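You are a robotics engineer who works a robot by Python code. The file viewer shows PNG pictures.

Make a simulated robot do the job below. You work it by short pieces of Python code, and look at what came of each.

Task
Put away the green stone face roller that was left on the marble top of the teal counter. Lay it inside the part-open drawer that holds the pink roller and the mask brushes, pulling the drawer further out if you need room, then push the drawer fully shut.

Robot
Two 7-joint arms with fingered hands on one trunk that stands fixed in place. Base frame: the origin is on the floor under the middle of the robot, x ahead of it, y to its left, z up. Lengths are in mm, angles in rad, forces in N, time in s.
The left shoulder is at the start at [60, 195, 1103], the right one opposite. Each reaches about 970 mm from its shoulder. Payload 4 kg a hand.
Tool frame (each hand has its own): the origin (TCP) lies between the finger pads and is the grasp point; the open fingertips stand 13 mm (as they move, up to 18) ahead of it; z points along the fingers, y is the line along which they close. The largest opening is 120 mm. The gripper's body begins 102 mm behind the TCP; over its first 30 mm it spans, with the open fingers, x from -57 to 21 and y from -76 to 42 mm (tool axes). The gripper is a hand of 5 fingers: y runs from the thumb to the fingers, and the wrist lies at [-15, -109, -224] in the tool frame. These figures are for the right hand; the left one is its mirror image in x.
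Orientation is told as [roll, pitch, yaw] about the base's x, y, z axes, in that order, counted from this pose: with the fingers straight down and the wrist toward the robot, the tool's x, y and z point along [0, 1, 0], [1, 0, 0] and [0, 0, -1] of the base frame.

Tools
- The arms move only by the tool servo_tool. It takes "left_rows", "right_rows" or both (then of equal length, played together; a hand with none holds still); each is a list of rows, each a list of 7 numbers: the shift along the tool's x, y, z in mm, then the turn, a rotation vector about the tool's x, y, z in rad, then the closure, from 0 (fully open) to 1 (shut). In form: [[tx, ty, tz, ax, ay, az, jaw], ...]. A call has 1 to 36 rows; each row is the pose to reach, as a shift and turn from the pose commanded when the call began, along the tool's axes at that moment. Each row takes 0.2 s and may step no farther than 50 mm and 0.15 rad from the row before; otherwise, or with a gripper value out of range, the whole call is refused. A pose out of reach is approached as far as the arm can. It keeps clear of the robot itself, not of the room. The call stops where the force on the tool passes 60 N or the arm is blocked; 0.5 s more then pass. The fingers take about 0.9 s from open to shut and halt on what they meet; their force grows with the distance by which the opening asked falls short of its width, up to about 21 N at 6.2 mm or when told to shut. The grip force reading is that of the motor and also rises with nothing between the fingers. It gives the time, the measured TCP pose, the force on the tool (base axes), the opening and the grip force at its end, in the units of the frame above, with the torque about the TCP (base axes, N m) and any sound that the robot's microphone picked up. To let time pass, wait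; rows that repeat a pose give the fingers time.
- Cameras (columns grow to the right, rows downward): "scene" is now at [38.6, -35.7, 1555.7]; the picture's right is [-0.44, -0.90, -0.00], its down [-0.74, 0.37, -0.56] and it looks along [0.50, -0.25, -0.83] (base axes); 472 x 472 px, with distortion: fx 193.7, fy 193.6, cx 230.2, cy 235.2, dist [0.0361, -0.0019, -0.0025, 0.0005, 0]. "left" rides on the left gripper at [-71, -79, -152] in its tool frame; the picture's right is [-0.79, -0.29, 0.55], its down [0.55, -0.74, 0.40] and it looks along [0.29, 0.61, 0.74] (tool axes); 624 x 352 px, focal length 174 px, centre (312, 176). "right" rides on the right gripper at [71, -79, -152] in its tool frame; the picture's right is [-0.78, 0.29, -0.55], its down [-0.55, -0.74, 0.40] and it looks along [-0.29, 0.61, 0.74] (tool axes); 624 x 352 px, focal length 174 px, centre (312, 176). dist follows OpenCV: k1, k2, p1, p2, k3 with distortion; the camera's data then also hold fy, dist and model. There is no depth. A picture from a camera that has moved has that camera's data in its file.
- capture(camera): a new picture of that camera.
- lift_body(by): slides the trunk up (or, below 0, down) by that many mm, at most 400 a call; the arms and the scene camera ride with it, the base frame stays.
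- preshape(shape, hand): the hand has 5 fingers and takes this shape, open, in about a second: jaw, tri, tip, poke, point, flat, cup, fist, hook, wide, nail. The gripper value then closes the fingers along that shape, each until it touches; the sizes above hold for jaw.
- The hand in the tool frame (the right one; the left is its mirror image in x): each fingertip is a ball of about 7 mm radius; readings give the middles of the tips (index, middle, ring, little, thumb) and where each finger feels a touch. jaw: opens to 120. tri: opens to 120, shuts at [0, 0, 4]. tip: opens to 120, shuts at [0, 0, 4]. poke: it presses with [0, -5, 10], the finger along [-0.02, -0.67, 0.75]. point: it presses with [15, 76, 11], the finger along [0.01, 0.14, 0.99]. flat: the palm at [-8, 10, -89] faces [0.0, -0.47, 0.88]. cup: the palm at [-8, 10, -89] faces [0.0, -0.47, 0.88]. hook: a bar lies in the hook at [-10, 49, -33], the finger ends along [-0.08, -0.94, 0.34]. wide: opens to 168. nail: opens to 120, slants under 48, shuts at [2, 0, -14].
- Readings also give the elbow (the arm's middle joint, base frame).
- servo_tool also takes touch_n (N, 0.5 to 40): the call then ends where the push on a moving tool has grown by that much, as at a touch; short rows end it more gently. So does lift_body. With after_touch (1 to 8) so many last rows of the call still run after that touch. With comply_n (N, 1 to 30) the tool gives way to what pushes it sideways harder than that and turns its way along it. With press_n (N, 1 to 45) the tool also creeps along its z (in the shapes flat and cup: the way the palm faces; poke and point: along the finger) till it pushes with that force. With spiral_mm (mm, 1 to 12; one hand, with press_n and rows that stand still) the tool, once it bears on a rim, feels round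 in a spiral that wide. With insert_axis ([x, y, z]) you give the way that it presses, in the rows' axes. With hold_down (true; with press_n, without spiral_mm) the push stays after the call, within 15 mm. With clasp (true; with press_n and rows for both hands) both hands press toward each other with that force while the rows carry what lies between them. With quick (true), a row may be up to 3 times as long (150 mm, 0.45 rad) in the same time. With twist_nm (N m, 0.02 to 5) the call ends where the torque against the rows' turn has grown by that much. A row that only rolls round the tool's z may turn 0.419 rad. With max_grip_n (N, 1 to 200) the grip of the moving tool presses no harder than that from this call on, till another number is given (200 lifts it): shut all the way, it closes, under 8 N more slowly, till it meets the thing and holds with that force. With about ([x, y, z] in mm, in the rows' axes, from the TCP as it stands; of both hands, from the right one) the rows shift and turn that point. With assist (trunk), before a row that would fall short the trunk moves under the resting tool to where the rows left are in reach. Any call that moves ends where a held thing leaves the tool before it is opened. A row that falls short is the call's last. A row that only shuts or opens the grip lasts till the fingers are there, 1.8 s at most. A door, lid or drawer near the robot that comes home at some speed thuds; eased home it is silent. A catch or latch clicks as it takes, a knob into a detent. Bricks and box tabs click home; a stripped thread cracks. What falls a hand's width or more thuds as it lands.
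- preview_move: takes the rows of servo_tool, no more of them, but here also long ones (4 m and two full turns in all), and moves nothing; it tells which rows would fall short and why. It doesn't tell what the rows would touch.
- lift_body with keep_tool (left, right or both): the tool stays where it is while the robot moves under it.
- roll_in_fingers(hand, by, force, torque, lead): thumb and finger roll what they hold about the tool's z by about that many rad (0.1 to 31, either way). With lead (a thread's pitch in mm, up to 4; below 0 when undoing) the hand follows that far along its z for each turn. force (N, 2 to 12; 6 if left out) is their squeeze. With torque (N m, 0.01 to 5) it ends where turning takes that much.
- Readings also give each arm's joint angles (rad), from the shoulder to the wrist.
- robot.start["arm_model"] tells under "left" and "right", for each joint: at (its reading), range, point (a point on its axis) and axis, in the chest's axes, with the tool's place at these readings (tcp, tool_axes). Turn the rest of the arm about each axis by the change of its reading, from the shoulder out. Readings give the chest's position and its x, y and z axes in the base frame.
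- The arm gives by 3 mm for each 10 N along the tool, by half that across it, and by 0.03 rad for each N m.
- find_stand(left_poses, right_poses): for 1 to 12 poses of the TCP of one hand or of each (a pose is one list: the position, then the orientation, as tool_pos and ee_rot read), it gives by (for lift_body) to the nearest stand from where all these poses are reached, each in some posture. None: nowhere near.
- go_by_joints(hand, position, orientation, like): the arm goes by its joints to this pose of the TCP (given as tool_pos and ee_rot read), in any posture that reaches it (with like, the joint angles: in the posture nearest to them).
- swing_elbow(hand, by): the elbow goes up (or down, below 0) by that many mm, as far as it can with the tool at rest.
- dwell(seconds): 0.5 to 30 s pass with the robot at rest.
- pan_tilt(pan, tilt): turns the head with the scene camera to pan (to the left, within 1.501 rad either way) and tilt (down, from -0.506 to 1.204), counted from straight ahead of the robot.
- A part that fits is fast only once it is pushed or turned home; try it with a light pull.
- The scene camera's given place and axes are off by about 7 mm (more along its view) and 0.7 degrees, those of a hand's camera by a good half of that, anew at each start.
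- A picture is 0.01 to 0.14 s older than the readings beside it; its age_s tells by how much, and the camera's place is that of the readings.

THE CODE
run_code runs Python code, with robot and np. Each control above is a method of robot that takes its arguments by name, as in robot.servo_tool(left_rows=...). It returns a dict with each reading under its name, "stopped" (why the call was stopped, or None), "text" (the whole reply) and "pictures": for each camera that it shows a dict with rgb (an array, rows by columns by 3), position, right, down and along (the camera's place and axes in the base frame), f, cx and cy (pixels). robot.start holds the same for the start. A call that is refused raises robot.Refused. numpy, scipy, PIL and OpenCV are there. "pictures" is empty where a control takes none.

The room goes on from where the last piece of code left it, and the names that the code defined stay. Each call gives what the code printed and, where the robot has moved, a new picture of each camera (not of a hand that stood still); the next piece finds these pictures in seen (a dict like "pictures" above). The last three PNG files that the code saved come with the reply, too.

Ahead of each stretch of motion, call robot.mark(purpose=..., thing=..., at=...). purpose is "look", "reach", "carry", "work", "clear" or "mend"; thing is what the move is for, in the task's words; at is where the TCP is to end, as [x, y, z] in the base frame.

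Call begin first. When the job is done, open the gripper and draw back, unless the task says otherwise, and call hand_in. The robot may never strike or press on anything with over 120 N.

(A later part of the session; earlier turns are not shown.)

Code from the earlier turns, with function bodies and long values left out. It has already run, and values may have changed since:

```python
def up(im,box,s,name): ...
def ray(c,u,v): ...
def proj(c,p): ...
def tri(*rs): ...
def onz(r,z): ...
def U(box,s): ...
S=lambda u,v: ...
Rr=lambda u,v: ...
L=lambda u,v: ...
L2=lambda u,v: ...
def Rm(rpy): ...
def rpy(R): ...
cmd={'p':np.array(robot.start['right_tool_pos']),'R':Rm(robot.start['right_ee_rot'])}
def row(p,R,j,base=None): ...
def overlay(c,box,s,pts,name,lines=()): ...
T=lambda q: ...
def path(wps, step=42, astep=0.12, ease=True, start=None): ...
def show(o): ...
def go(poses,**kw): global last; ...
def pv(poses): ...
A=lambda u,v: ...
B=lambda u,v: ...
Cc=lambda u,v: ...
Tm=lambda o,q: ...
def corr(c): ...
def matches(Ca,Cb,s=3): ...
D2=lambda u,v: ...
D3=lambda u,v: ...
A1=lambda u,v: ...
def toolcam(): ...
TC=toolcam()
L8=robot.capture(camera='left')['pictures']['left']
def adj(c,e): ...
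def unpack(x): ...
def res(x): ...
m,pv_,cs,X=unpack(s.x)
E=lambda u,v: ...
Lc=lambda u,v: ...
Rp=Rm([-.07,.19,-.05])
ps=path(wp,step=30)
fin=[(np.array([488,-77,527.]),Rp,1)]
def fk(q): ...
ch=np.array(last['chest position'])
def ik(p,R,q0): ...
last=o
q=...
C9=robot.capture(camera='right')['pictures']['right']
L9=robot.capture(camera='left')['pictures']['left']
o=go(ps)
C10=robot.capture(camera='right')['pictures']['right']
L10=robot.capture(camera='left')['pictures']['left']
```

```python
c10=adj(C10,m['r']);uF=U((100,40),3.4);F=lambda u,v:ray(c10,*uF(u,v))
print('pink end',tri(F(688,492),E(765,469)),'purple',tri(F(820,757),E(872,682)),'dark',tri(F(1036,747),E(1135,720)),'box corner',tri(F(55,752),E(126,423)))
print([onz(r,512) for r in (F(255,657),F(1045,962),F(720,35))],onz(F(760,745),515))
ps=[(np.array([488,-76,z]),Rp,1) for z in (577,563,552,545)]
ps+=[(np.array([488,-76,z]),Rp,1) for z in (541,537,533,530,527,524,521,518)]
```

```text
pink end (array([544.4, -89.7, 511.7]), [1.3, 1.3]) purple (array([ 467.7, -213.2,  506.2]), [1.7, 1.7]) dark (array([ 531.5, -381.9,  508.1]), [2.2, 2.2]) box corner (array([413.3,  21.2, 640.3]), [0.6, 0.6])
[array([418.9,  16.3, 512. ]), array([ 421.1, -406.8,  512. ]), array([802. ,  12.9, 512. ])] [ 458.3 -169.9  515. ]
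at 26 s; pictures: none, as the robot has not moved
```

```python
ps=[(np.array([488,y,z]),Rp,1) for y,z in ((-76,578),(-73,563),(-71,552),(-71,546))]
o=go(ps)
ps=[(np.array([488,-71,z]),Rp,1) for z in (541,536,532,528,525,522,519,516,513)]
o=go(ps,touch_n=2.5)
C11=robot.capture(camera='right')['pictures']['right']
up(C11['rgb'],(220,120,380,300),6,'a.png')
```

```text
time: 27.4
right_tool_pos: [489.5, -70.2, 544.9]
right_ee_rot: [-0.071, 0.185, -0.051]
right_contact_force: [-0.3, -0.3, -2.0]
right_torque: [0.02, 0.02, -0.01]
right_opening: 10.2
right_grasp_force: 11.9
right_shape: jaw
right_fingertips: [[5.8, 13.1, 3.6], [-9.2, 14.8, 3.8], [-27.0, 11.7, -0.5], [-42.1, 12.0, -14.6], [0.0, -10.4, 3.5]]
right_touch: [[6.4, 10.1, 4.6], [-12.3, 10.3, 9.8], -, -, [1.1, -5.8, 4.5]]
right_joint angles: [0.41, 1.536, 0.518, 1.649, 0.771, -0.937, -1.377]
right_elbow: [388.6, -303.9, 1050.6]
right joints allow a turn about the tool's z of: [5.236, -4.014]
trunk travel left (down, up): [-534.0, 56.0]
chest position: [2.4, -0.9, 1111.4]
chest axes: [[1.0, 0.0, -0.0019], [0.0, 1.0, 0.0008], [0.0019, -0.0008, 1.0]]
head pan, tilt: [-0.459, 0.976]
time: 28.9
right_tool_pos: [491.2, -70.7, 530.3]
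right_ee_rot: [-0.071, 0.183, -0.051]
right_contact_force: [0.4, -0.1, 2.1]
right_torque: [0.04, 0.02, 0.03]
right_opening: 0.0
right_grasp_force: 2.4
right_shape: jaw
right_fingertips: [[6.3, 8.0, 5.7], [-11.0, 6.8, 4.7], [-27.9, 7.8, -0.4], [-42.5, 7.1, -14.3], [-0.1, -3.8, 3.5]]
right_touch: [-, -, -, -, [4.0, -3.9, 11.3]]
right_joint angles: [0.403, 1.569, 0.501, 1.611, 0.752, -0.92, -1.367]
right_elbow: [392.5, -298.2, 1040.9]
right joints allow a turn about the tool's z of: [2.443, -4.014]
trunk travel left (down, up): [-534.0, 56.0]
chest position: [2.3, -0.9, 1111.3]
chest axes: [[1.0, 0.0, -0.0019], [0.0, 1.0, 0.0008], [0.0019, -0.0008, 1.0]]
head pan, tilt: [-0.459, 0.976]
stopped in row 6 (right hand): the held thing left the tool; the commanded pose is now the measured one
at 29 s; pictures: scene, right, a.png
```

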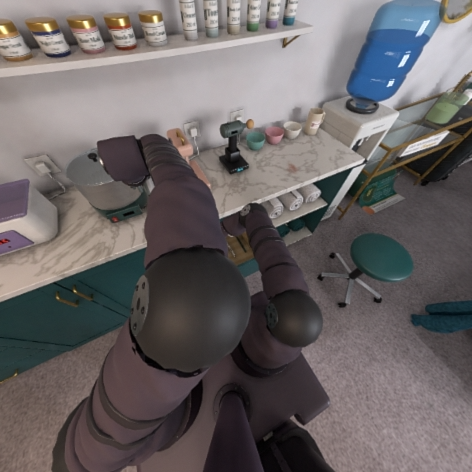

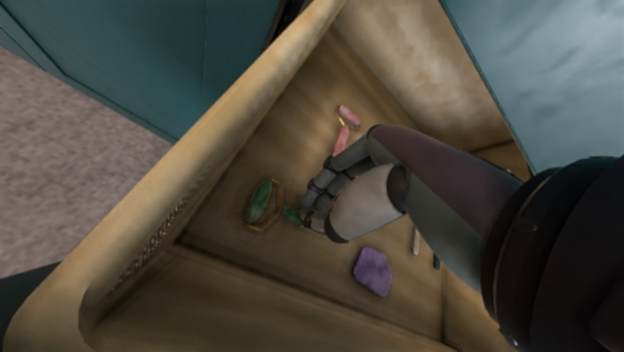

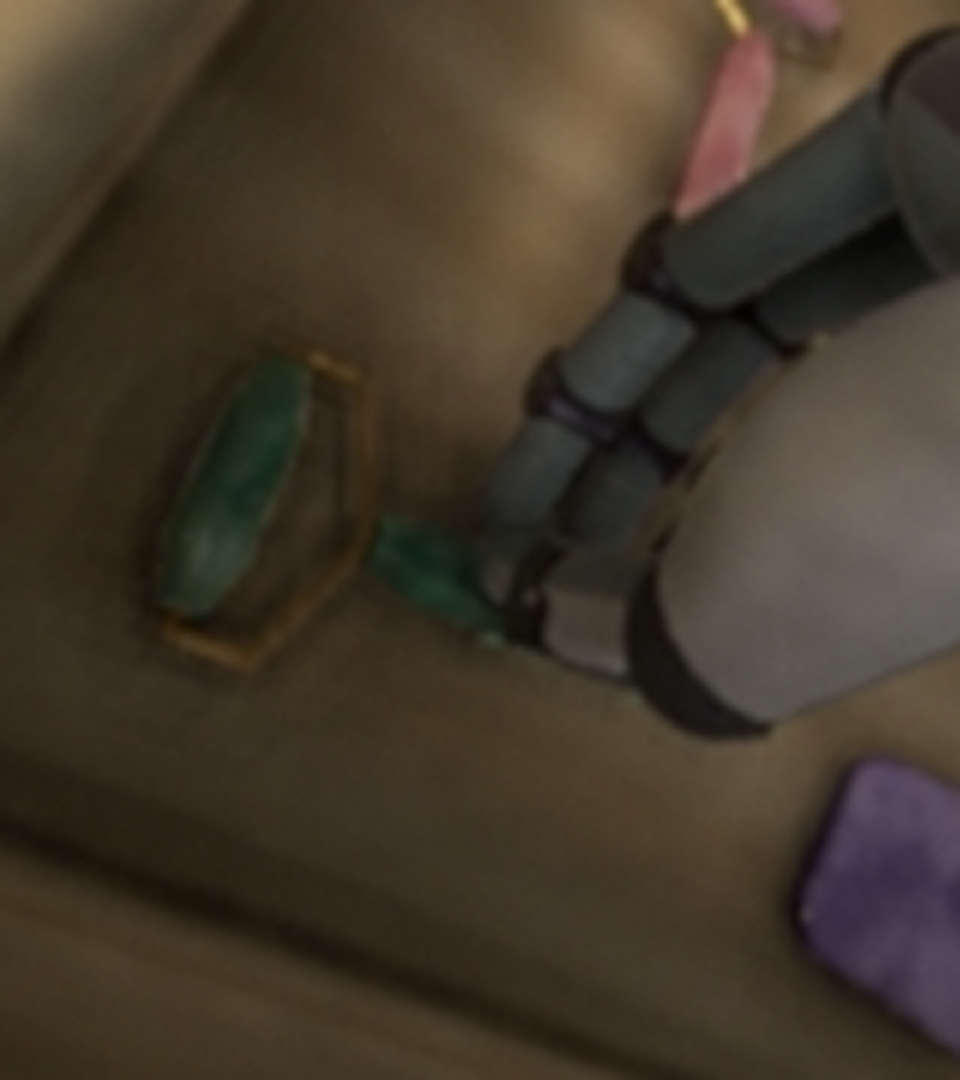

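```python
uG=U((220,120),6)
for nm,uv in (('tip',(480,510)),('DIP',(528,385)),('PIP',(628,250)),('MCP',(885,70))):
    o_,d_=ray(TC,*uG(*uv));p=o_+d_*(8-o_[0])/d_[0];print(nm,p.round(),[round(p[1]*np.cos(t)+p[2]*np.sin(t)) for t in (.3,.5,.7,.9)])
c11=adj(C11,m['r']);G=lambda u,v:ray(c11,*uG(u,v))
print('head',onz(G(235,485),514),'root',onz(G(375,540),514))
Rq=Rm([0,-.7,.05])
cmd['j']=1.
wp=[([490,-75,600],Rp,1),([480,-120,690],Rm([-.05,.12,-.03]),1),([430,-220,715],Rm([0,-.2,0]),1),([365,-295,690],Rm([0,-.55,.04]),1),([355,-310,630],Rq,1),([365,-310,615],Rq,1)]
ps=path(wp,step=38,astep=.12)
push=[(np.array([x,-310,615.]),Rq,1) for x in (420,480,540,590)]
pv(ps);pv(ps+push)
q=np.array(last['right_joint angles'])
for p,R,j in ps+push:
    q=ik(p,R,q);a=fk(q)[0];print(p.round(),q.round(2),'elbow',(a[3]+ch).round(),'wrist',(a[5]+ch).round())
```

```text
tip [ 8.  7. 11.] [10, 11, 12, 13]
DIP [ 8. 37. 12.] [39, 39, 36, 33]
PIP [  8.  61. -11.] [55, 48, 39, 29]
MCP [  8.  55. -78.] [30, 11, -8, -26]
head [477.8 -23.7 514. ] root [481.1 -49.6 514. ]
15 every row is in reach
right fingertips at the last pose, as now bent (base frame): [[373.0, -304.0, 614.0], [373.0, -321.0, 614.0], [370.0, -338.0, 618.0], [361.0, -353.0, 629.0], [363.0, -311.0, 608.0]]
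19 every row is in reach
right fingertips at the last pose, as now bent (base frame): [[597.0, -304.0, 614.0], [598.0, -321.0, 614.0], [595.0, -338.0, 617.0], [586.0, -353.0, 629.0], [588.0, -311.0, 607.0]]
[491. -72. 548.] [ 0.4   1.53  0.51  1.65  0.78 -0.93 -1.37] elbow [ 393. -303. 1054.] wrist [425. -68. 788.]
[490. -74. 583.] [ 0.41  1.44  0.54  1.73  0.83 -0.95 -1.39] elbow [ 394. -313. 1082.] wrist [426. -70. 824.]
[488. -83. 616.] [ 0.42  1.36  0.56  1.82  0.86 -0.96 -1.38] elbow [ 390. -328. 1111.] wrist [421. -80. 856.]
[485. -99. 648.] [ 0.46  1.26  0.59  1.93  0.85 -0.97 -1.37] elbow [ 380. -346. 1139.] wrist [411. -98. 886.]
[ 481. -115.  679.] [ 0.49  1.16  0.61  2.02  0.86 -0.96 -1.36] elbow [ 368. -363. 1169.] wrist [ 402. -115.  915.]
[ 470. -140.  695.] [ 0.57  1.1   0.63  2.15  0.72 -0.99 -1.27] elbow [ 349. -389. 1184.] wrist [ 374. -144.  925.]
[ 455. -171.  703.] [ 0.69  1.06  0.63  2.3   0.51 -1.05 -1.16] elbow [ 324. -420. 1187.] wrist [ 336. -179.  922.]
[ 439. -202.  710.] [ 0.81  1.02  0.62  2.42  0.29 -1.1  -1.08] elbow [ 295. -450. 1188.] wrist [ 300. -214.  917.]
[ 422. -230.  712.] [ 0.94  1.01  0.57  2.52  0.03 -1.16 -1.03] elbow [ 263. -478. 1179.] wrist [ 262. -246.  903.]
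[ 401. -253.  704.] [ 1.28  1.11  0.62  2.57 -0.27 -1.15 -1.18] elbow [ 177. -529. 1129.] wrist [ 222. -272.  876.]
[ 381. -277.  696.] [ 1.75  1.28  0.74  2.57 -0.54 -0.9  -1.41] elbow [  26. -544. 1066.] wrist [ 184. -298.  847.]
[ 364. -297.  682.] [ 1.9   1.32  0.65  2.52 -0.9  -0.81 -1.29] elbow [ -30. -532. 1050.] wrist [ 152. -321.  812.]
[ 358. -305.  648.] [ 1.95  1.43  0.54  2.4  -1.21 -0.79 -1.13] elbow [ -52. -516. 1015.] wrist [ 137. -331.  760.]
[ 358. -310.  625.] [ 1.95  1.49  0.49  2.3  -1.37 -0.81 -1.03] elbow [ -54. -508.  994.] wrist [ 132. -336.  726.]
[ 365. -310.  615.] [ 1.94  1.52  0.5   2.26 -1.37 -0.81 -1.02] elbow [ -48. -507.  984.] wrist [ 139. -336.  716.]
[ 420. -310.  615.] [ 1.82  1.55  0.6   2.21 -1.2  -0.79 -1.08] elbow [  -6. -512.  970.] wrist [ 194. -336.  716.]
[ 480. -310.  615.] [ 1.69  1.58  0.69  2.12 -1.05 -0.77 -1.12] elbow [  44. -514.  960.] wrist [ 254. -336.  716.]
[ 540. -310.  615.] [ 1.55  1.61  0.77  2.   -0.93 -0.74 -1.14] elbow [  94. -510.  953.] wrist [ 314. -336.  716.]
[ 590. -310.  615.] [ 1.44  1.63  0.82  1.89 -0.86 -0.71 -1.13] elbow [ 134. -501.  950.] wrist [ 364. -336.  716.]
at 29 s; pictures: scene
```

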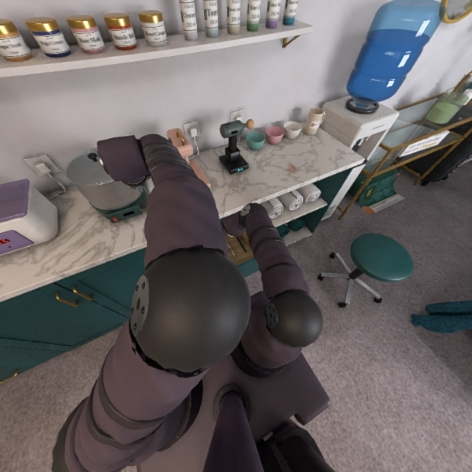

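```python
Rq=Rm([0,-.58,.03])
wp1=[([490,-72,560],Rp,1),([485,-80,625],Rm([-.06,.16,-.04]),1),([468,-120,692],Rm([-.04,.08,-.03]),1)]
wp2=[([420,-240,705],Rm([0,-.15,0]),1),([348,-315,698],Rm([0,-.42,.02]),1),([330,-328,645],Rm([0,-.53,.03]),1),([336,-330,595],Rq,1)]
ps=path(wp1+wp2,step=36,astep=.11)
push=[(np.array([x,-330,590.]),Rq,1) for x in (400,480,550)]
pv(ps);pv(ps+push)
q=np.array(last['right_joint angles'])
for p,R,j in ps+push:
    q=ik(p,R,q);a=fk(q)[0]
    kn=[(p+R@np.array(t)).round() for t in ([8,61,-11],[8,55,-78],[0,-5,13])]
    print(p.round(),q.round(2),'elbow',(a[3]+ch).round(),'PIP,MCP,thumb',kn)
```

```text
16 every row is in reach
right fingertips at the last pose, as now bent (base frame): [[344.0, -324.0, 593.0], [343.0, -341.0, 593.0], [341.0, -359.0, 597.0], [333.0, -373.0, 610.0], [333.0, -331.0, 588.0]]
19 every row is in reach
right fingertips at the last pose, as now bent (base frame): [[558.0, -324.0, 588.0], [557.0, -341.0, 588.0], [555.0, -358.0, 592.0], [547.0, -373.0, 604.0], [547.0, -331.0, 582.0]]
[490. -71. 548.] [ 0.4   1.53  0.51  1.65  0.78 -0.93 -1.38] elbow [ 393. -303. 1054.] PIP,MCP,thumb [array([553., -66., 547.]), array([559., -61., 614.]), array([483., -72., 536.])]
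[488. -75. 583.] [ 0.41  1.44  0.54  1.75  0.81 -0.95 -1.37] elbow [ 393. -315. 1082.] PIP,MCP,thumb [array([550., -69., 583.]), array([557., -65., 650.]), array([481., -75., 571.])]
[485. -79. 619.] [ 0.42  1.36  0.57  1.85  0.83 -0.98 -1.36] elbow [ 390. -327. 1111.] PIP,MCP,thumb [array([548., -73., 619.]), array([553., -69., 686.]), array([478., -80., 607.])]
[479. -95. 649.] [ 0.46  1.27  0.59  1.96  0.81 -1.   -1.32] elbow [ 380. -346. 1138.] PIP,MCP,thumb [array([541., -88., 652.]), array([544., -85., 719.]), array([472., -95., 637.])]
[ 471. -112.  679.] [ 0.5   1.17  0.62  2.07  0.78 -1.01 -1.28] elbow [ 367. -366. 1166.] PIP,MCP,thumb [array([ 533., -106.,  684.]), array([ 534., -103.,  751.]), array([ 465., -113.,  667.])]
[ 461. -139.  694.] [ 0.57  1.1   0.62  2.19  0.68 -1.02 -1.22] elbow [ 349. -389. 1182.] PIP,MCP,thumb [array([ 522., -132.,  702.]), array([ 519., -130.,  769.]), array([ 455., -139.,  681.])]
[ 447. -172.  698.] [ 0.67  1.06  0.61  2.29  0.52 -1.03 -1.15] elbow [ 326. -418. 1187.] PIP,MCP,thumb [array([ 508., -164.,  710.]), array([ 501., -163.,  776.]), array([ 443., -172.,  684.])]
[ 434. -204.  701.] [ 0.79  1.01  0.59  2.39  0.35 -1.04 -1.1 ] elbow [ 299. -445. 1192.] PIP,MCP,thumb [array([ 494., -197.,  717.]), array([ 483., -196.,  783.]), array([ 430., -204.,  688.])]
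[ 421. -237.  705.] [ 0.91  0.97  0.57  2.46  0.16 -1.04 -1.05] elbow [ 267. -471. 1197.] PIP,MCP,thumb [array([ 480., -229.,  724.]), array([ 464., -229.,  790.]), array([ 418., -237.,  691.])]
[ 398. -263.  703.] [ 1.05  0.97  0.52  2.54 -0.1  -1.1  -1.01] elbow [ 231. -497. 1185.] PIP,MCP,thumb [array([ 454., -255.,  728.]), array([ 433., -255.,  791.]), array([ 396., -263.,  689.])]
[ 373. -289.  700.] [ 1.71  1.19  0.84  2.57 -0.23 -0.87 -1.49] elbow [  42. -548. 1098.] PIP,MCP,thumb [array([ 427., -280.,  730.]), array([ 400., -281.,  792.]), array([ 372., -289.,  687.])]
[ 348. -315.  698.] [ 2.02  1.28  0.88  2.57 -0.44 -0.65 -1.57] elbow [ -62. -525. 1076.] PIP,MCP,thumb [array([ 399., -306.,  733.]), array([ 367., -306.,  792.]), array([ 349., -315.,  684.])]
[ 337. -323.  666.] [ 2.16  1.41  0.82  2.48 -0.7  -0.51 -1.53] elbow [-111. -495. 1035.] PIP,MCP,thumb [array([ 386., -314.,  704.]), array([ 349., -315.,  760.]), array([ 339., -323.,  652.])]
[ 332. -329.  632.] [ 2.25  1.54  0.77  2.38 -0.97 -0.41 -1.42] elbow [-140. -462.  997.] PIP,MCP,thumb [array([ 378., -319.,  673.]), array([ 338., -320.,  727.]), array([ 334., -328.,  618.])]
[ 335. -330.  607.] [ 2.25  1.61  0.72  2.31 -1.15 -0.4  -1.31] elbow [-140. -451.  974.] PIP,MCP,thumb [array([ 380., -320.,  649.]), array([ 339., -321.,  703.]), array([ 337., -329.,  594.])]
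[ 336. -330.  595.] [ 2.25  1.64  0.7   2.27 -1.25 -0.4  -1.24] elbow [-140. -445.  963.] PIP,MCP,thumb [array([ 381., -321.,  638.]), array([ 339., -322.,  690.]), array([ 339., -330.,  581.])]
[ 400. -330.  590.] [ 2.03  1.66  0.76  2.18 -1.01 -0.49 -1.34] elbow [ -69. -480.  947.] PIP,MCP,thumb [array([ 445., -321.,  633.]), array([ 403., -322.,  685.]), array([ 403., -330.,  576.])]
[ 480. -330.  590.] [ 1.79  1.67  0.84  2.06 -0.8  -0.54 -1.38] elbow [  15. -500.  938.] PIP,MCP,thumb [array([ 525., -321.,  633.]), array([ 483., -322.,  685.]), array([ 483., -330.,  576.])]
[ 550. -330.  590.] [ 1.59  1.68  0.91  1.91 -0.68 -0.55 -1.39] elbow [  83. -501.  934.] PIP,MCP,thumb [array([ 595., -321.,  633.]), array([ 553., -322.,  685.]), array([ 553., -330.,  576.])]
at 29 s; pictures: scene
```

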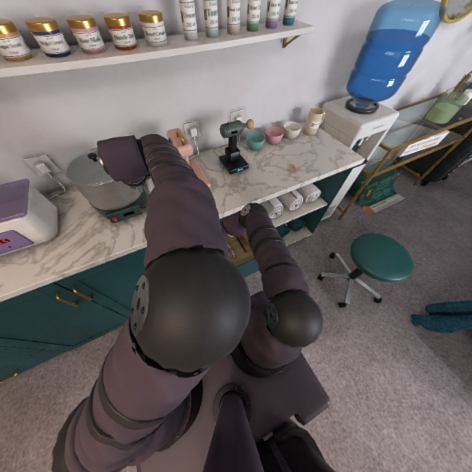

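```python
Rq=Rm([0,-.5,.14])
wp2=[([425,-260,700],Rm([0,-.1,.08]),1),([350,-355,694],Rm([0,-.33,.2]),1),([326,-362,645],Rm([0,-.44,.18]),1),([332,-350,590],Rq,1)]
ps=path(wp1+wp2,step=36,astep=.11)
push=[(np.array([x,-350,588.]),Rq,1) for x in (400,480,550)]
pv(ps);pv(ps+push)
q=np.array(last['right_joint angles'])
for p,R,j in ps+push:
    q=ik(p,R,q);a=fk(q)[0]
    kn=[(p+R@np.array(t)).round() for t in ([8,61,-11],[-27,62,-13],[0,-5,13])]
    print(p.round(),q.round(2),'elbow',(a[3]+ch).round(),'PIP,ringPIP,thumb',*kn)
```

```text
17 every row is in reach
right fingertips at the last pose, as now bent (base frame): [[339.0, -343.0, 588.0], [340.0, -360.0, 587.0], [340.0, -378.0, 592.0], [335.0, -392.0, 605.0], [329.0, -351.0, 583.0]]
20 every row is in reach
right fingertips at the last pose, as now bent (base frame): [[557.0, -343.0, 585.0], [558.0, -360.0, 585.0], [558.0, -378.0, 589.0], [553.0, -392.0, 603.0], [547.0, -351.0, 581.0]]
[490. -71. 548.] [ 0.4   1.53  0.51  1.65  0.78 -0.93 -1.38] elbow [ 393. -303. 1054.] PIP,ringPIP,thumb [553. -66. 547.] [ 553. -101.  551.] [483. -72. 536.]
[488. -75. 584.] [ 0.41  1.44  0.54  1.75  0.81 -0.95 -1.37] elbow [ 393. -315. 1083.] PIP,ringPIP,thumb [550. -69. 583.] [ 551. -104.  587.] [481. -75. 572.]
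[485. -79. 619.] [ 0.42  1.36  0.57  1.85  0.83 -0.98 -1.36] elbow [ 390. -327. 1111.] PIP,ringPIP,thumb [548. -73. 619.] [ 548. -108.  623.] [478. -80. 607.]
[479. -95. 650.] [ 0.46  1.26  0.59  1.96  0.81 -1.   -1.32] elbow [ 380. -346. 1139.] PIP,ringPIP,thumb [541. -88. 652.] [ 541. -123.  656.] [472. -95. 637.]
[ 471. -113.  680.] [ 0.5   1.17  0.62  2.08  0.78 -1.01 -1.28] elbow [ 367. -366. 1166.] PIP,ringPIP,thumb [ 533. -106.  684.] [ 533. -141.  688.] [ 465. -113.  667.]
[ 462. -140.  693.] [ 0.57  1.1   0.62  2.18  0.7  -0.99 -1.24] elbow [ 348. -390. 1184.] PIP,ringPIP,thumb [ 523. -132.  701.] [ 524. -167.  704.] [ 456. -140.  680.]
[ 451. -174.  695.] [ 0.67  1.04  0.6   2.26  0.56 -0.96 -1.21] elbow [ 325. -418. 1192.] PIP,ringPIP,thumb [ 512. -165.  705.] [ 514. -200.  708.] [ 446. -174.  682.]
[ 441. -208.  697.] [ 0.78  0.99  0.59  2.33  0.41 -0.92 -1.17] elbow [ 297. -444. 1200.] PIP,ringPIP,thumb [ 501. -198.  710.] [ 503. -232.  712.] [ 436. -208.  684.]
[ 430. -242.  699.] [ 0.9   0.94  0.58  2.38  0.24 -0.87 -1.14] elbow [ 265. -468. 1208.] PIP,ringPIP,thumb [ 490. -230.  715.] [ 493. -265.  717.] [ 427. -242.  686.]
[ 415. -273.  699.] [ 1.05  0.9   0.57  2.44  0.04 -0.84 -1.11] elbow [ 227. -492. 1209.] PIP,ringPIP,thumb [ 472. -260.  718.] [ 477. -294.  720.] [ 411. -274.  686.]
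[ 392. -301.  697.] [ 1.22  0.89  0.55  2.49 -0.22 -0.81 -1.07] elbow [ 181. -515. 1205.] PIP,ringPIP,thumb [ 448. -286.  720.] [ 454. -320.  722.] [ 390. -302.  684.]
[ 370. -329.  696.] [ 1.4   0.88  0.54  2.51 -0.5  -0.76 -1.01] elbow [ 130. -531. 1201.] PIP,ringPIP,thumb [ 424. -312.  722.] [ 430. -347.  724.] [ 369. -329.  682.]
[ 349. -355.  691.] [ 1.57  0.9   0.51  2.5  -0.82 -0.71 -0.92] elbow [  80. -539. 1193.] PIP,ringPIP,thumb [ 400. -337.  722.] [ 407. -371.  724.] [ 348. -355.  678.]
[ 333. -360.  660.] [ 1.67  1.03  0.45  2.43 -1.03 -0.75 -0.89] elbow [  47. -547. 1146.] PIP,ringPIP,thumb [ 383. -342.  694.] [ 389. -377.  696.] [ 334. -360.  646.]
[ 328. -358.  626.] [ 1.71  1.16  0.4   2.34 -1.17 -0.79 -0.88] elbow [  30. -547. 1101.] PIP,ringPIP,thumb [ 376. -342.  663.] [ 382. -376.  666.] [ 329. -358.  613.]
[ 331. -353.  602.] [ 1.71  1.25  0.38  2.27 -1.21 -0.82 -0.89] elbow [  26. -545. 1068.] PIP,ringPIP,thumb [ 378. -337.  640.] [ 383. -372.  643.] [ 332. -352.  588.]
[ 332. -350.  590.] [ 1.72  1.29  0.37  2.24 -1.23 -0.83 -0.89] elbow [  25. -542. 1053.] PIP,ringPIP,thumb [ 379. -335.  629.] [ 383. -370.  631.] [ 334. -350.  576.]
[ 400. -350.  588.] [ 1.58  1.32  0.46  2.16 -1.05 -0.79 -0.91] elbow [  75. -542. 1043.] PIP,ringPIP,thumb [ 447. -335.  627.] [ 451. -370.  629.] [ 402. -350.  574.]
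[ 480. -350.  588.] [ 1.42  1.35  0.55  2.03 -0.88 -0.74 -0.92] elbow [ 134. -533. 1037.] PIP,ringPIP,thumb [ 527. -335.  627.] [ 531. -370.  629.] [ 482. -350.  574.]
[ 550. -350.  588.] [ 1.28  1.38  0.6   1.88 -0.78 -0.68 -0.9 ] elbow [ 182. -518. 1032.] PIP,ringPIP,thumb [ 597. -335.  627.] [ 601. -370.  629.] [ 552. -350.  574.]
at 29 s; pictures: scene
```

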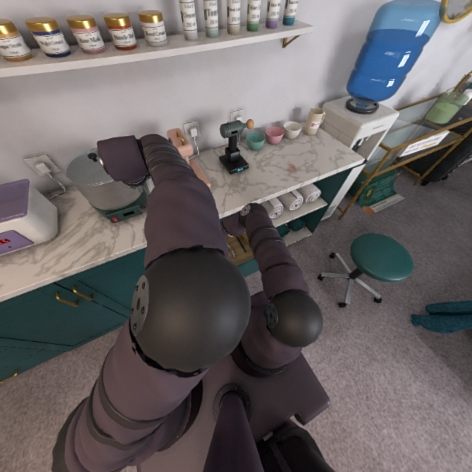

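```python
robot.mark(purpose='clear',thing='green stone face roller',at=[462,-140,693])
ps=path(wp1[:2]+[([470,-115,684],Rm([-.04,.08,-.03]),1),([462,-140,693],Rm([-.03,.05,-.01]),1)],step=36)
o=go(ps)
C12=robot.capture(camera='right')['pictures']['right']
up(C12['rgb'],(100,80,400,330),4,'a.png')
```

```text
time: 30.9
right_tool_pos: [459.0, -140.2, 689.7]
right_ee_rot: [-0.032, 0.058, -0.012]
right_contact_force: [0.0, -0.2, 0.0]
right_torque: [0.02, -0.03, 0.01]
right_opening: 0.0
right_grasp_force: 11.7
right_shape: jaw
right_fingertips: [[5.8, 6.0, 4.9], [-10.8, 4.0, 3.8], [-28.4, 4.8, -0.6], [-42.5, 7.1, -14.3], [1.0, -0.8, 2.8]]
right_joint angles: [0.569, 1.096, 0.609, 2.183, 0.686, -0.993, -1.23]
right_elbow: [348.1, -391.5, 1182.2]
right joints allow a turn about the tool's z of: [5.585, -4.538]
trunk travel left (down, up): [-534.0, 56.0]
chest position: [2.1, -1.2, 1111.3]
chest axes: [[1.0, 0.0001, -0.0017], [-0.0001, 1.0, 0.0011], [0.0017, -0.0011, 1.0]]
head pan, tilt: [-0.459, 0.976]
at 31 s; pictures: scene, right, a.png
```

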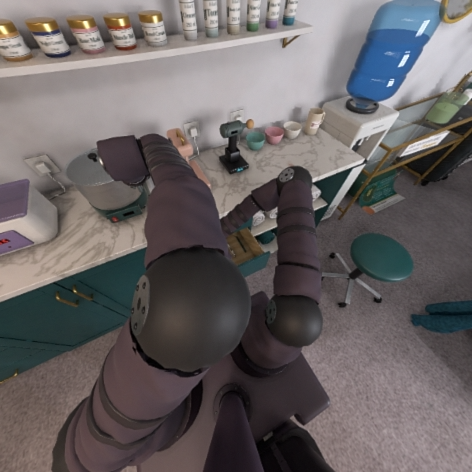

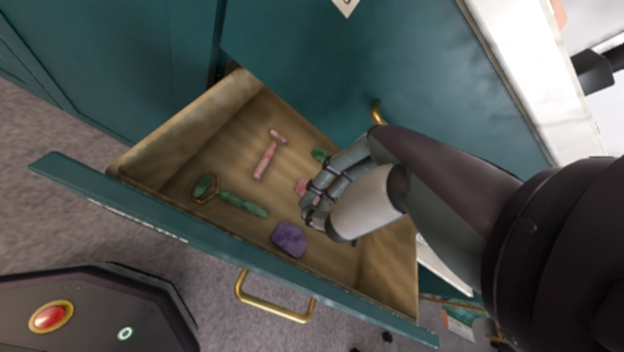

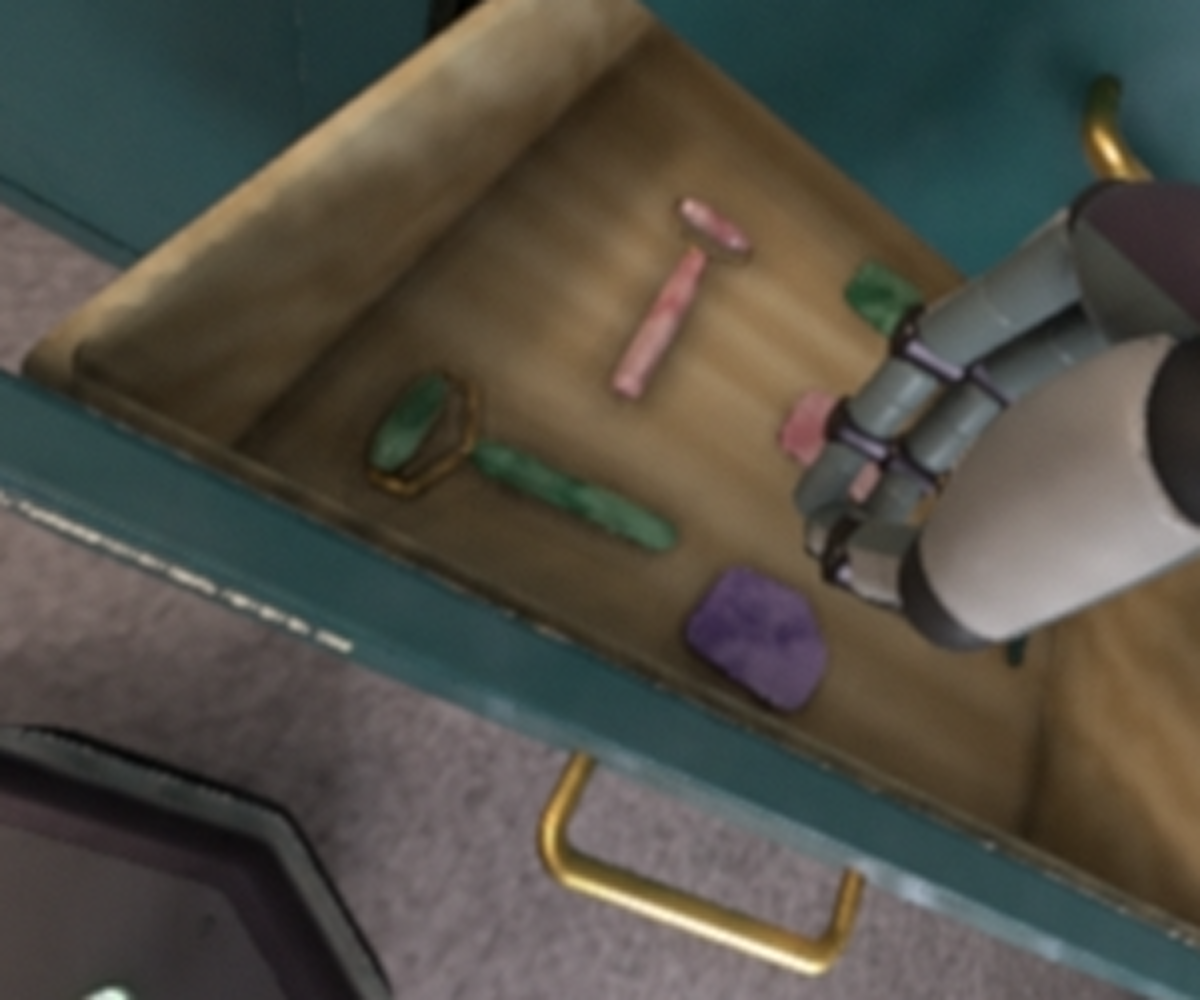

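```python
cmd['p']=np.array([460,-140,690.5])
Rq=Rm([0,-.52,.06])
wp2=[([425,-260,702],Rm([0,-.1,.08]),1),([345,-355,697],Rm([0,-.33,.19]),1),([320,-360,645],Rm([0,-.44,.15]),1),([332,-340,590],Rq,1)]
ps=path(wp2,step=36,astep=.11)
pv(ps)
robot.mark(purpose='reach',thing='drawer',at=[332,-340,590])
o=go(ps)
L13=robot.capture(camera='left')['pictures']['left']
up(L13['rgb'],(350,100,624,352),4,'a.png')
```

```text
12 every row is in reach
right fingertips at the last pose, as now bent (base frame): [[340.0, -334.0, 589.0], [339.0, -351.0, 589.0], [338.0, -368.0, 593.0], [334.0, -383.0, 607.0], [333.0, -341.0, 588.0]]
time: 33.7
right_tool_pos: [332.2, -341.8, 589.7]
right_ee_rot: [0.0, -0.517, 0.06]
right_contact_force: [0.0, -1.2, 0.1]
right_torque: [-0.01, -0.02, 0.0]
right_opening: 0.0
right_grasp_force: 11.4
right_shape: jaw
right_fingertips: [[5.8, 6.0, 4.9], [-10.8, 4.0, 3.8], [-28.4, 4.8, -0.6], [-42.5, 7.1, -14.3], [1.0, -0.8, 2.8]]
right_joint angles: [1.728, 1.332, 0.377, 2.265, -1.155, -0.908, -0.965]
right_elbow: [20.9, -538.1, 1038.7]
right joints allow a turn about the tool's z of: [4.712, -5.934]
trunk travel left (down, up): [-534.0, 56.0]
chest position: [0.1, -1.0, 1110.8]
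chest axes: [[1.0, -0.0001, -0.0007], [0.0001, 1.0, 0.0017], [0.0007, -0.0017, 1.0]]
head pan, tilt: [-0.459, 0.976]
at 34 s; pictures: scene, right, a.png
```

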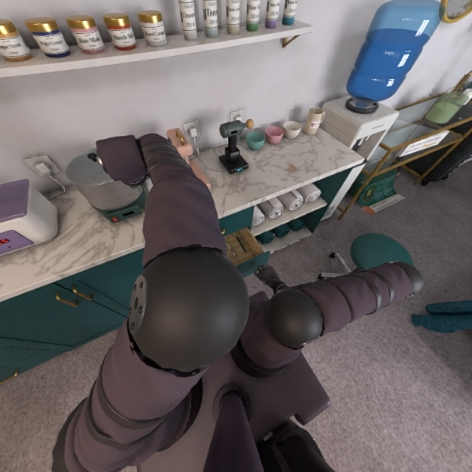

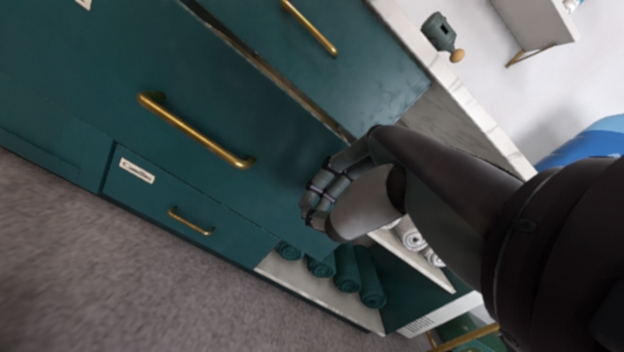

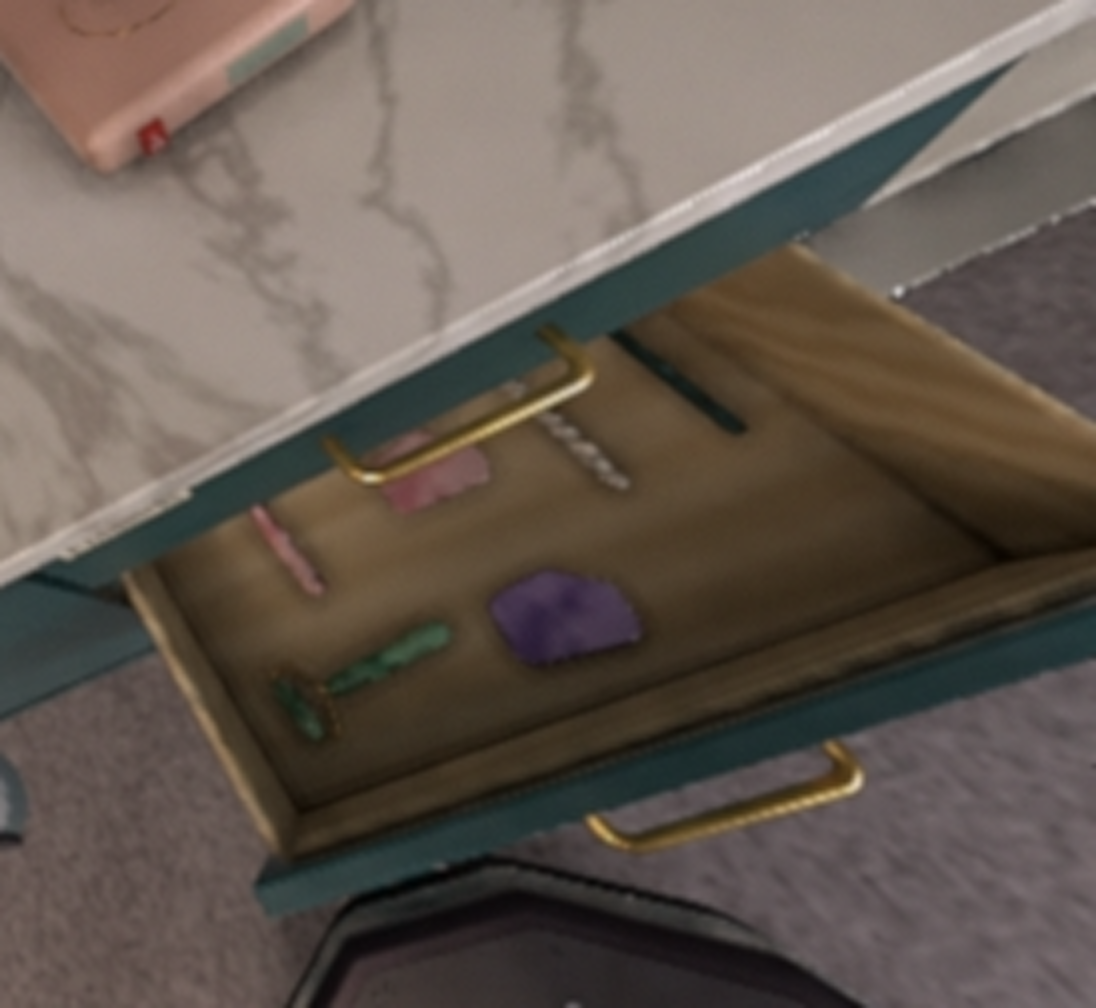

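```python
robot.mark(purpose='work',thing='drawer',at=[547,-340,590])
xs=332+np.cumsum([6,6,6,6,8,11,14,16,16,16,16,16,16,14,10,7,4])
print(xs)
o=go([(np.array([x,-340,590.]),Rq,1) for x in xs])
L14=robot.capture(camera='left')['pictures']['left']
up(L14['rgb'],(350,100,624,352),4,'a.png')
```

```text
[338 344 350 356 364 375 389 405 421 437 453 469 485 499 509 516 520]
time: 37.6
right_tool_pos: [520.5, -340.1, 590.5]
right_ee_rot: [-0.001, -0.521, 0.06]
right_contact_force: [-2.5, 0.6, -0.2]
right_torque: [-0.02, -0.16, -0.03]
right_opening: 0.0
right_grasp_force: 12.1
right_shape: jaw
right_fingertips: [[5.8, 6.0, 4.9], [-11.0, 2.3, 2.8], [-28.4, 4.8, -0.6], [-42.5, 7.1, -14.3], [1.0, -0.8, 2.8]]
right_touch: [-, [-13.2, 51.9, -29.7], -, -, -]
right_joint angles: [1.358, 1.405, 0.614, 1.981, -0.728, -0.792, -1.004]
right_elbow: [153.0, -522.5, 1017.6]
right joints allow a turn about the tool's z of: [6.283, -5.934]
trunk travel left (down, up): [-534.0, 56.0]
chest position: [1.0, -1.3, 1112.2]
chest axes: [[1.0, 0.0, -0.0011], [0.0, 1.0, 0.0017], [0.0011, -0.0017, 1.0]]
head pan, tilt: [-0.459, 0.976]
at 38 s; pictures: scene, right, a.png
```

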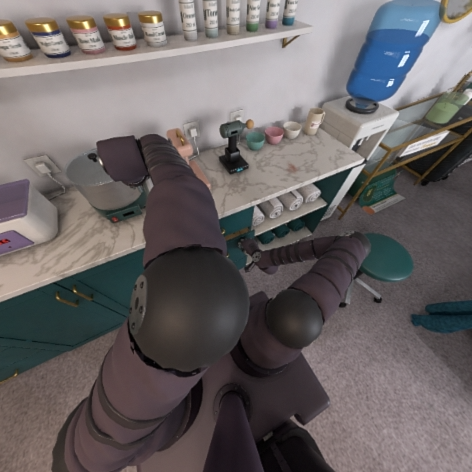

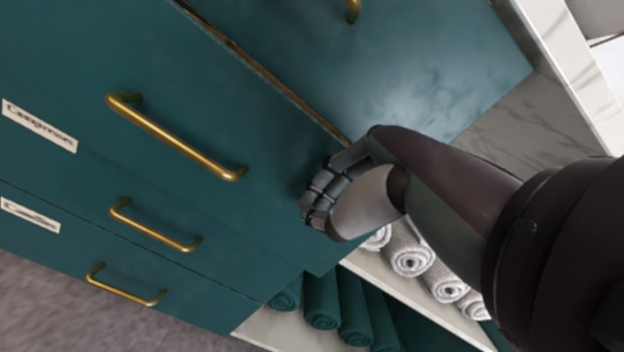

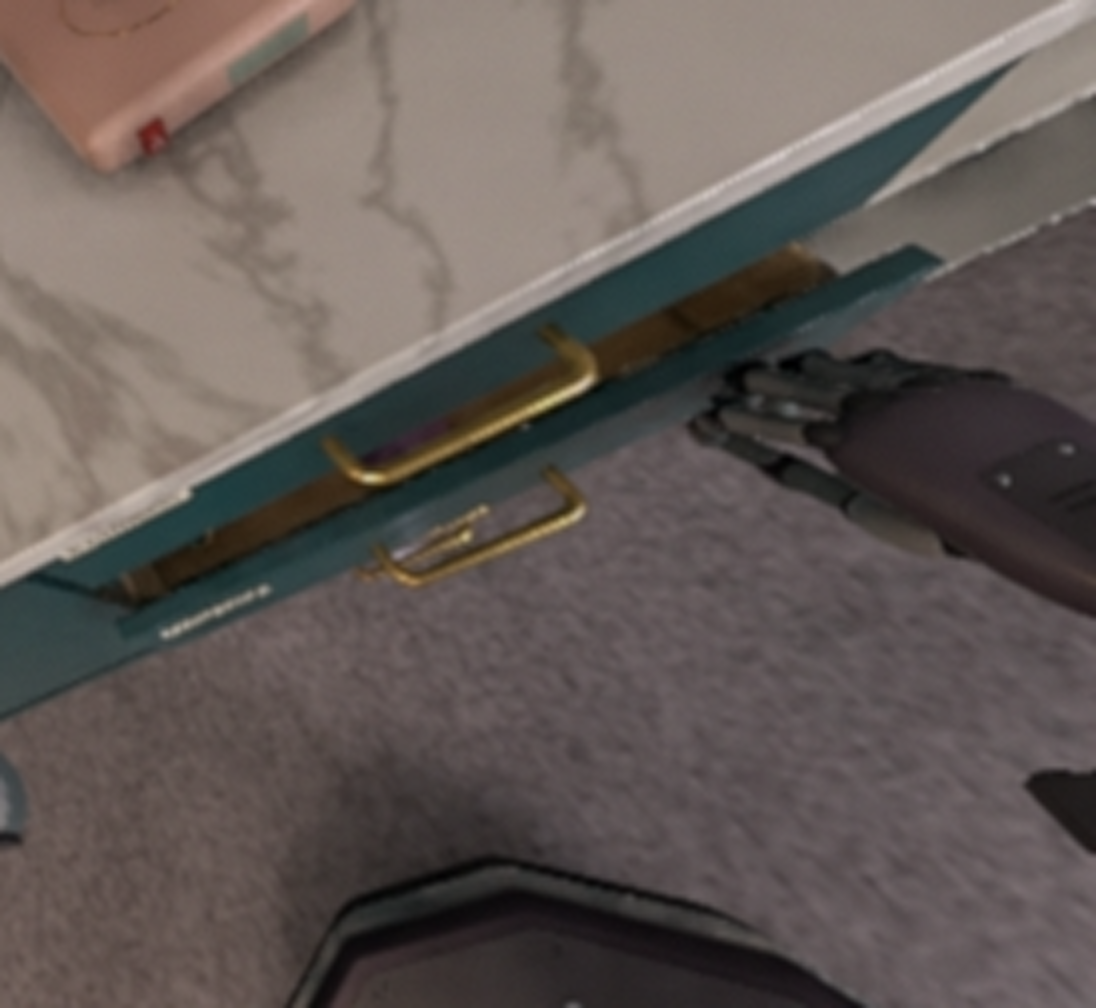

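```python
robot.mark(purpose='work',thing='drawer',at=[563,-340,590])
xs=[525,530,535,540,545,550,554,557,560,563,566,569,572,575,578]
o=go([(np.array([x,-340,590.]),Rq,1) for x in xs],touch_n=12)
L15=robot.capture(camera='left')['pictures']['left']
up(L15['rgb'],(350,100,624,352),4,'a.png')
C15=robot.capture(camera='right')['pictures']['right']
up(C15['rgb'],(0,0,560,352),2.4,'b.png')
```

```text
time: 40.8
right_tool_pos: [562.4, -340.8, 591.9]
right_ee_rot: [-0.001, -0.534, 0.052]
right_contact_force: [-6.7, -0.5, 0.6]
right_torque: [0.01, -0.31, -0.11]
right_opening: 0.0
right_grasp_force: 12.0
right_shape: jaw
right_fingertips: [[7.3, 6.3, 4.6], [-10.6, 0.8, 3.0], [-28.4, 4.8, -0.6], [-42.5, 7.1, -14.3], [1.0, -0.8, 2.8]]
right_touch: [-, [-13.4, 50.7, -30.2], -, -, -]
right_joint angles: [1.286, 1.436, 0.651, 1.881, -0.681, -0.761, -1.0]
right_elbow: [183.3, -512.2, 1015.3]
right joints allow a turn about the tool's z of: [6.283, -5.76]
trunk travel left (down, up): [-535.0, 55.0]
chest position: [1.0, -1.4, 1112.7]
chest axes: [[1.0, 0.0003, -0.001], [-0.0003, 1.0, 0.0017], [0.001, -0.0017, 1.0]]
head pan, tilt: [-0.459, 0.976]
heard: thud
stopped in row 13 (right hand): the force on the tool changed by as much as was asked; the commanded pose now lies on the row's line, as far along as the tool got
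at 41 s; pictures: scene, right, a.png, b.png
```

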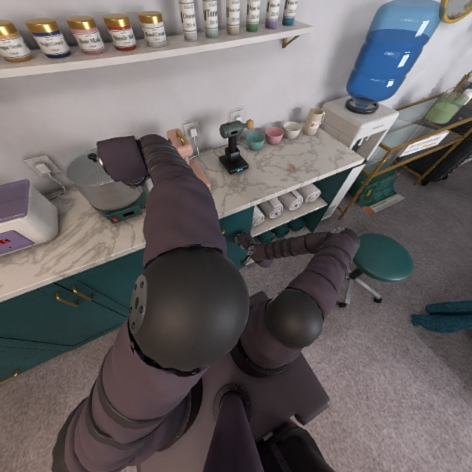

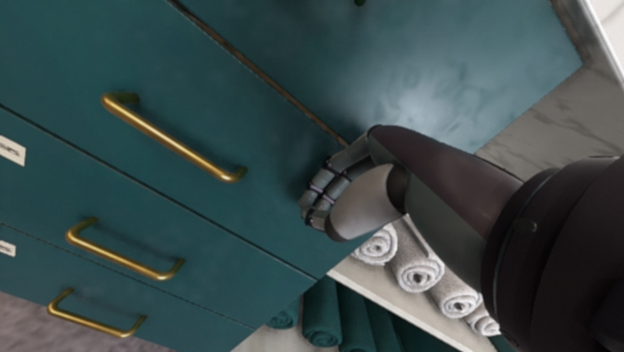

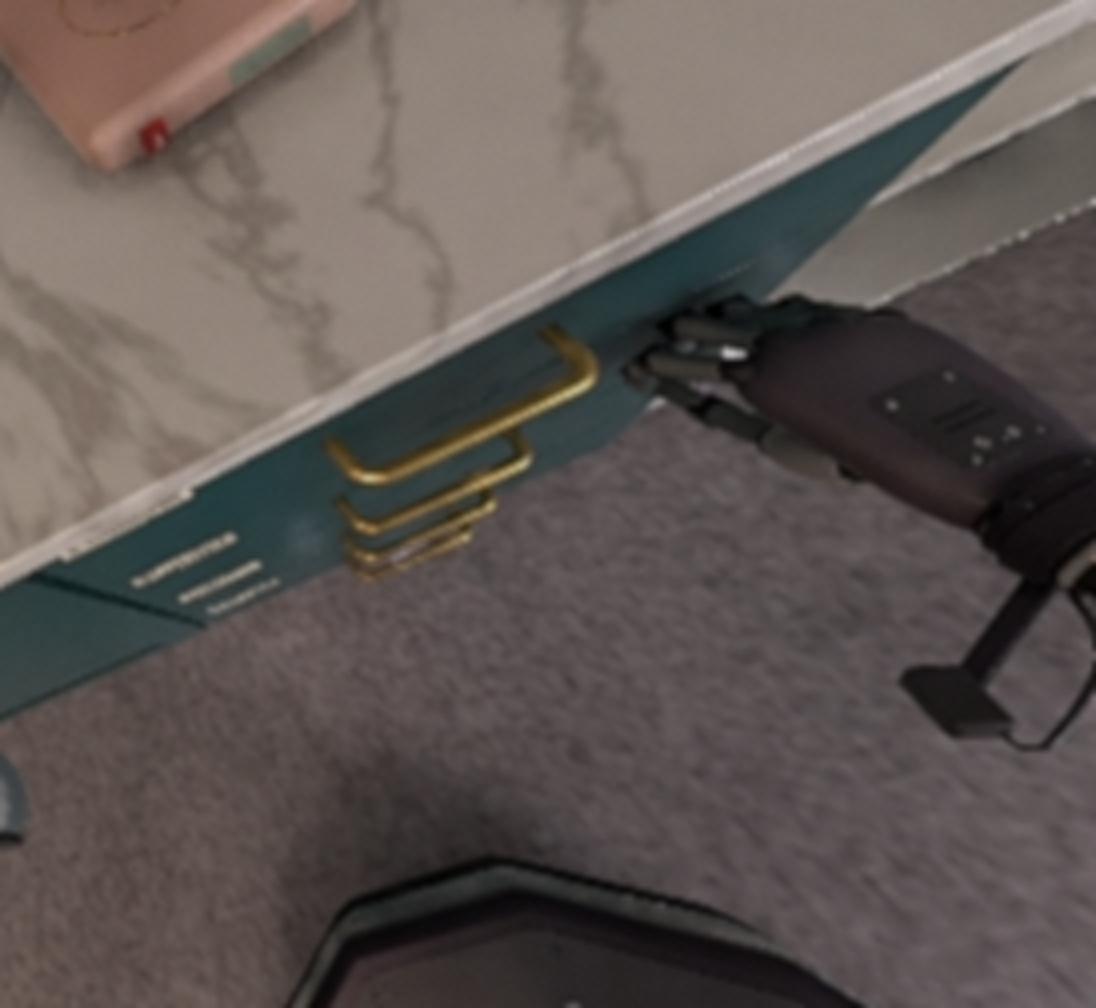

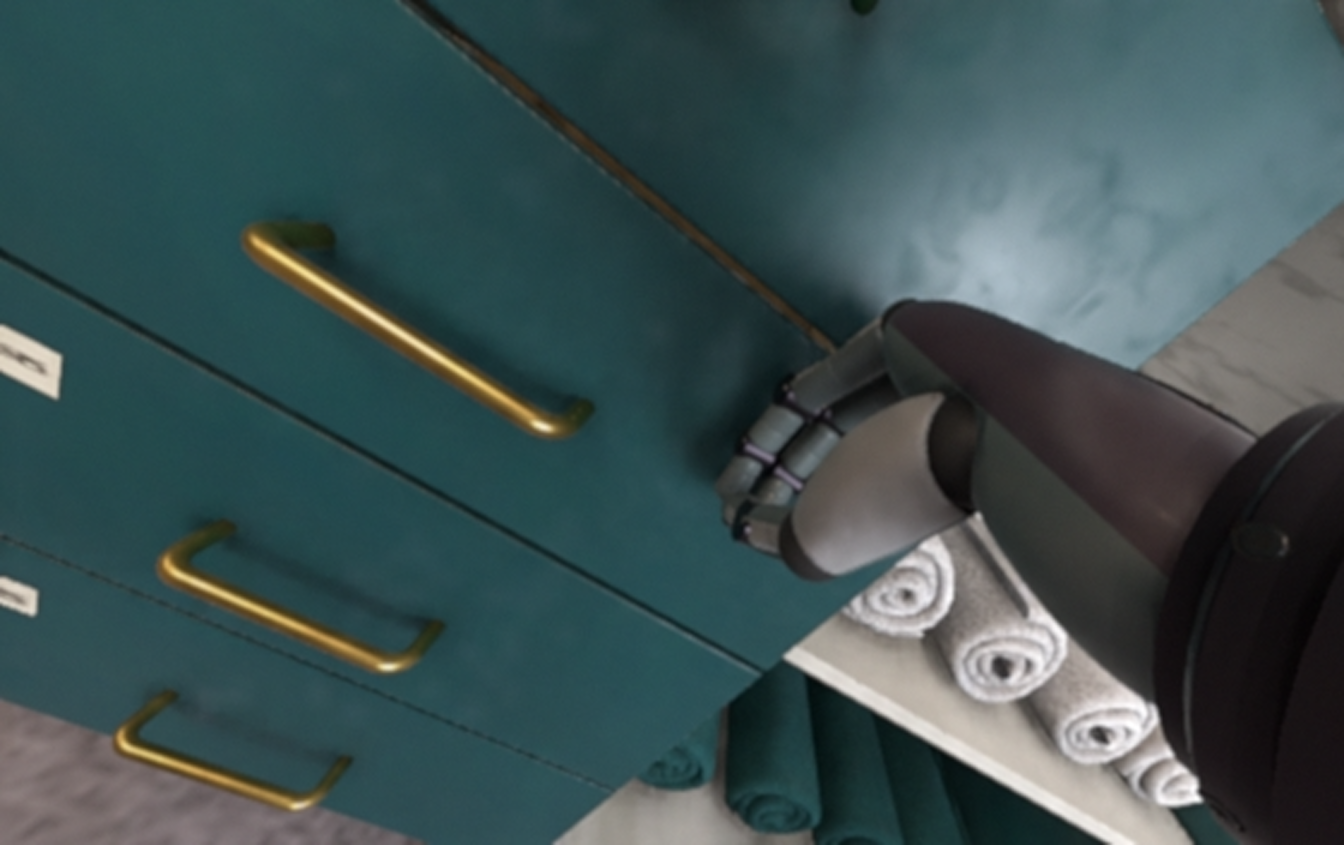

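```python
robot.mark(purpose='clear',thing='drawer',at=[425,-355,625])
ps=[(np.array(p,float),Rq,j) for p,j in (([552,-341,592],1),([530,-342,595],1),([502,-345,602],.8),([474,-349,611],.5),([448,-352,619],.2),([432,-354,623],0),([425,-355,625],0))]
o=go(ps,max_grip_n=200)
L16=robot.capture(camera='left')['pictures']['left']
up(L16['rgb'],(350,100,624,352),4,'a.png')
S16=robot.capture(camera='scene')['pictures']['scene']
up(S16['rgb'],(200,100,360,290),6,'b.png')
```

```text
time: 43.2
right_tool_pos: [425.7, -356.2, 626.0]
right_ee_rot: [0.004, -0.503, 0.066]
right_contact_force: [0.7, 0.3, -0.5]
right_torque: [0.01, -0.01, 0.0]
right_opening: 110.2
right_grasp_force: 0.2
right_shape: jaw
right_fingertips: [[6.1, 66.8, 4.6], [-10.5, 66.9, 4.4], [-27.4, 68.3, -0.2], [-43.4, 67.6, -17.5], [0.6, -66.9, 1.0]]
right_joint angles: [1.562, 1.271, 0.557, 2.22, -0.864, -0.817, -0.986]
right_elbow: [83.9, -545.1, 1068.9]
right joints allow a turn about the tool's z of: [6.283, -4.887]
trunk travel left (down, up): [-535.0, 55.0]
chest position: [2.3, -1.8, 1116.3]
chest axes: [[1.0, 0.0, -0.001], [0.0, 1.0, 0.0018], [0.001, -0.0018, 1.0]]
head pan, tilt: [-0.459, 0.976]
at 44 s; pictures: scene, right, a.png, b.png
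```

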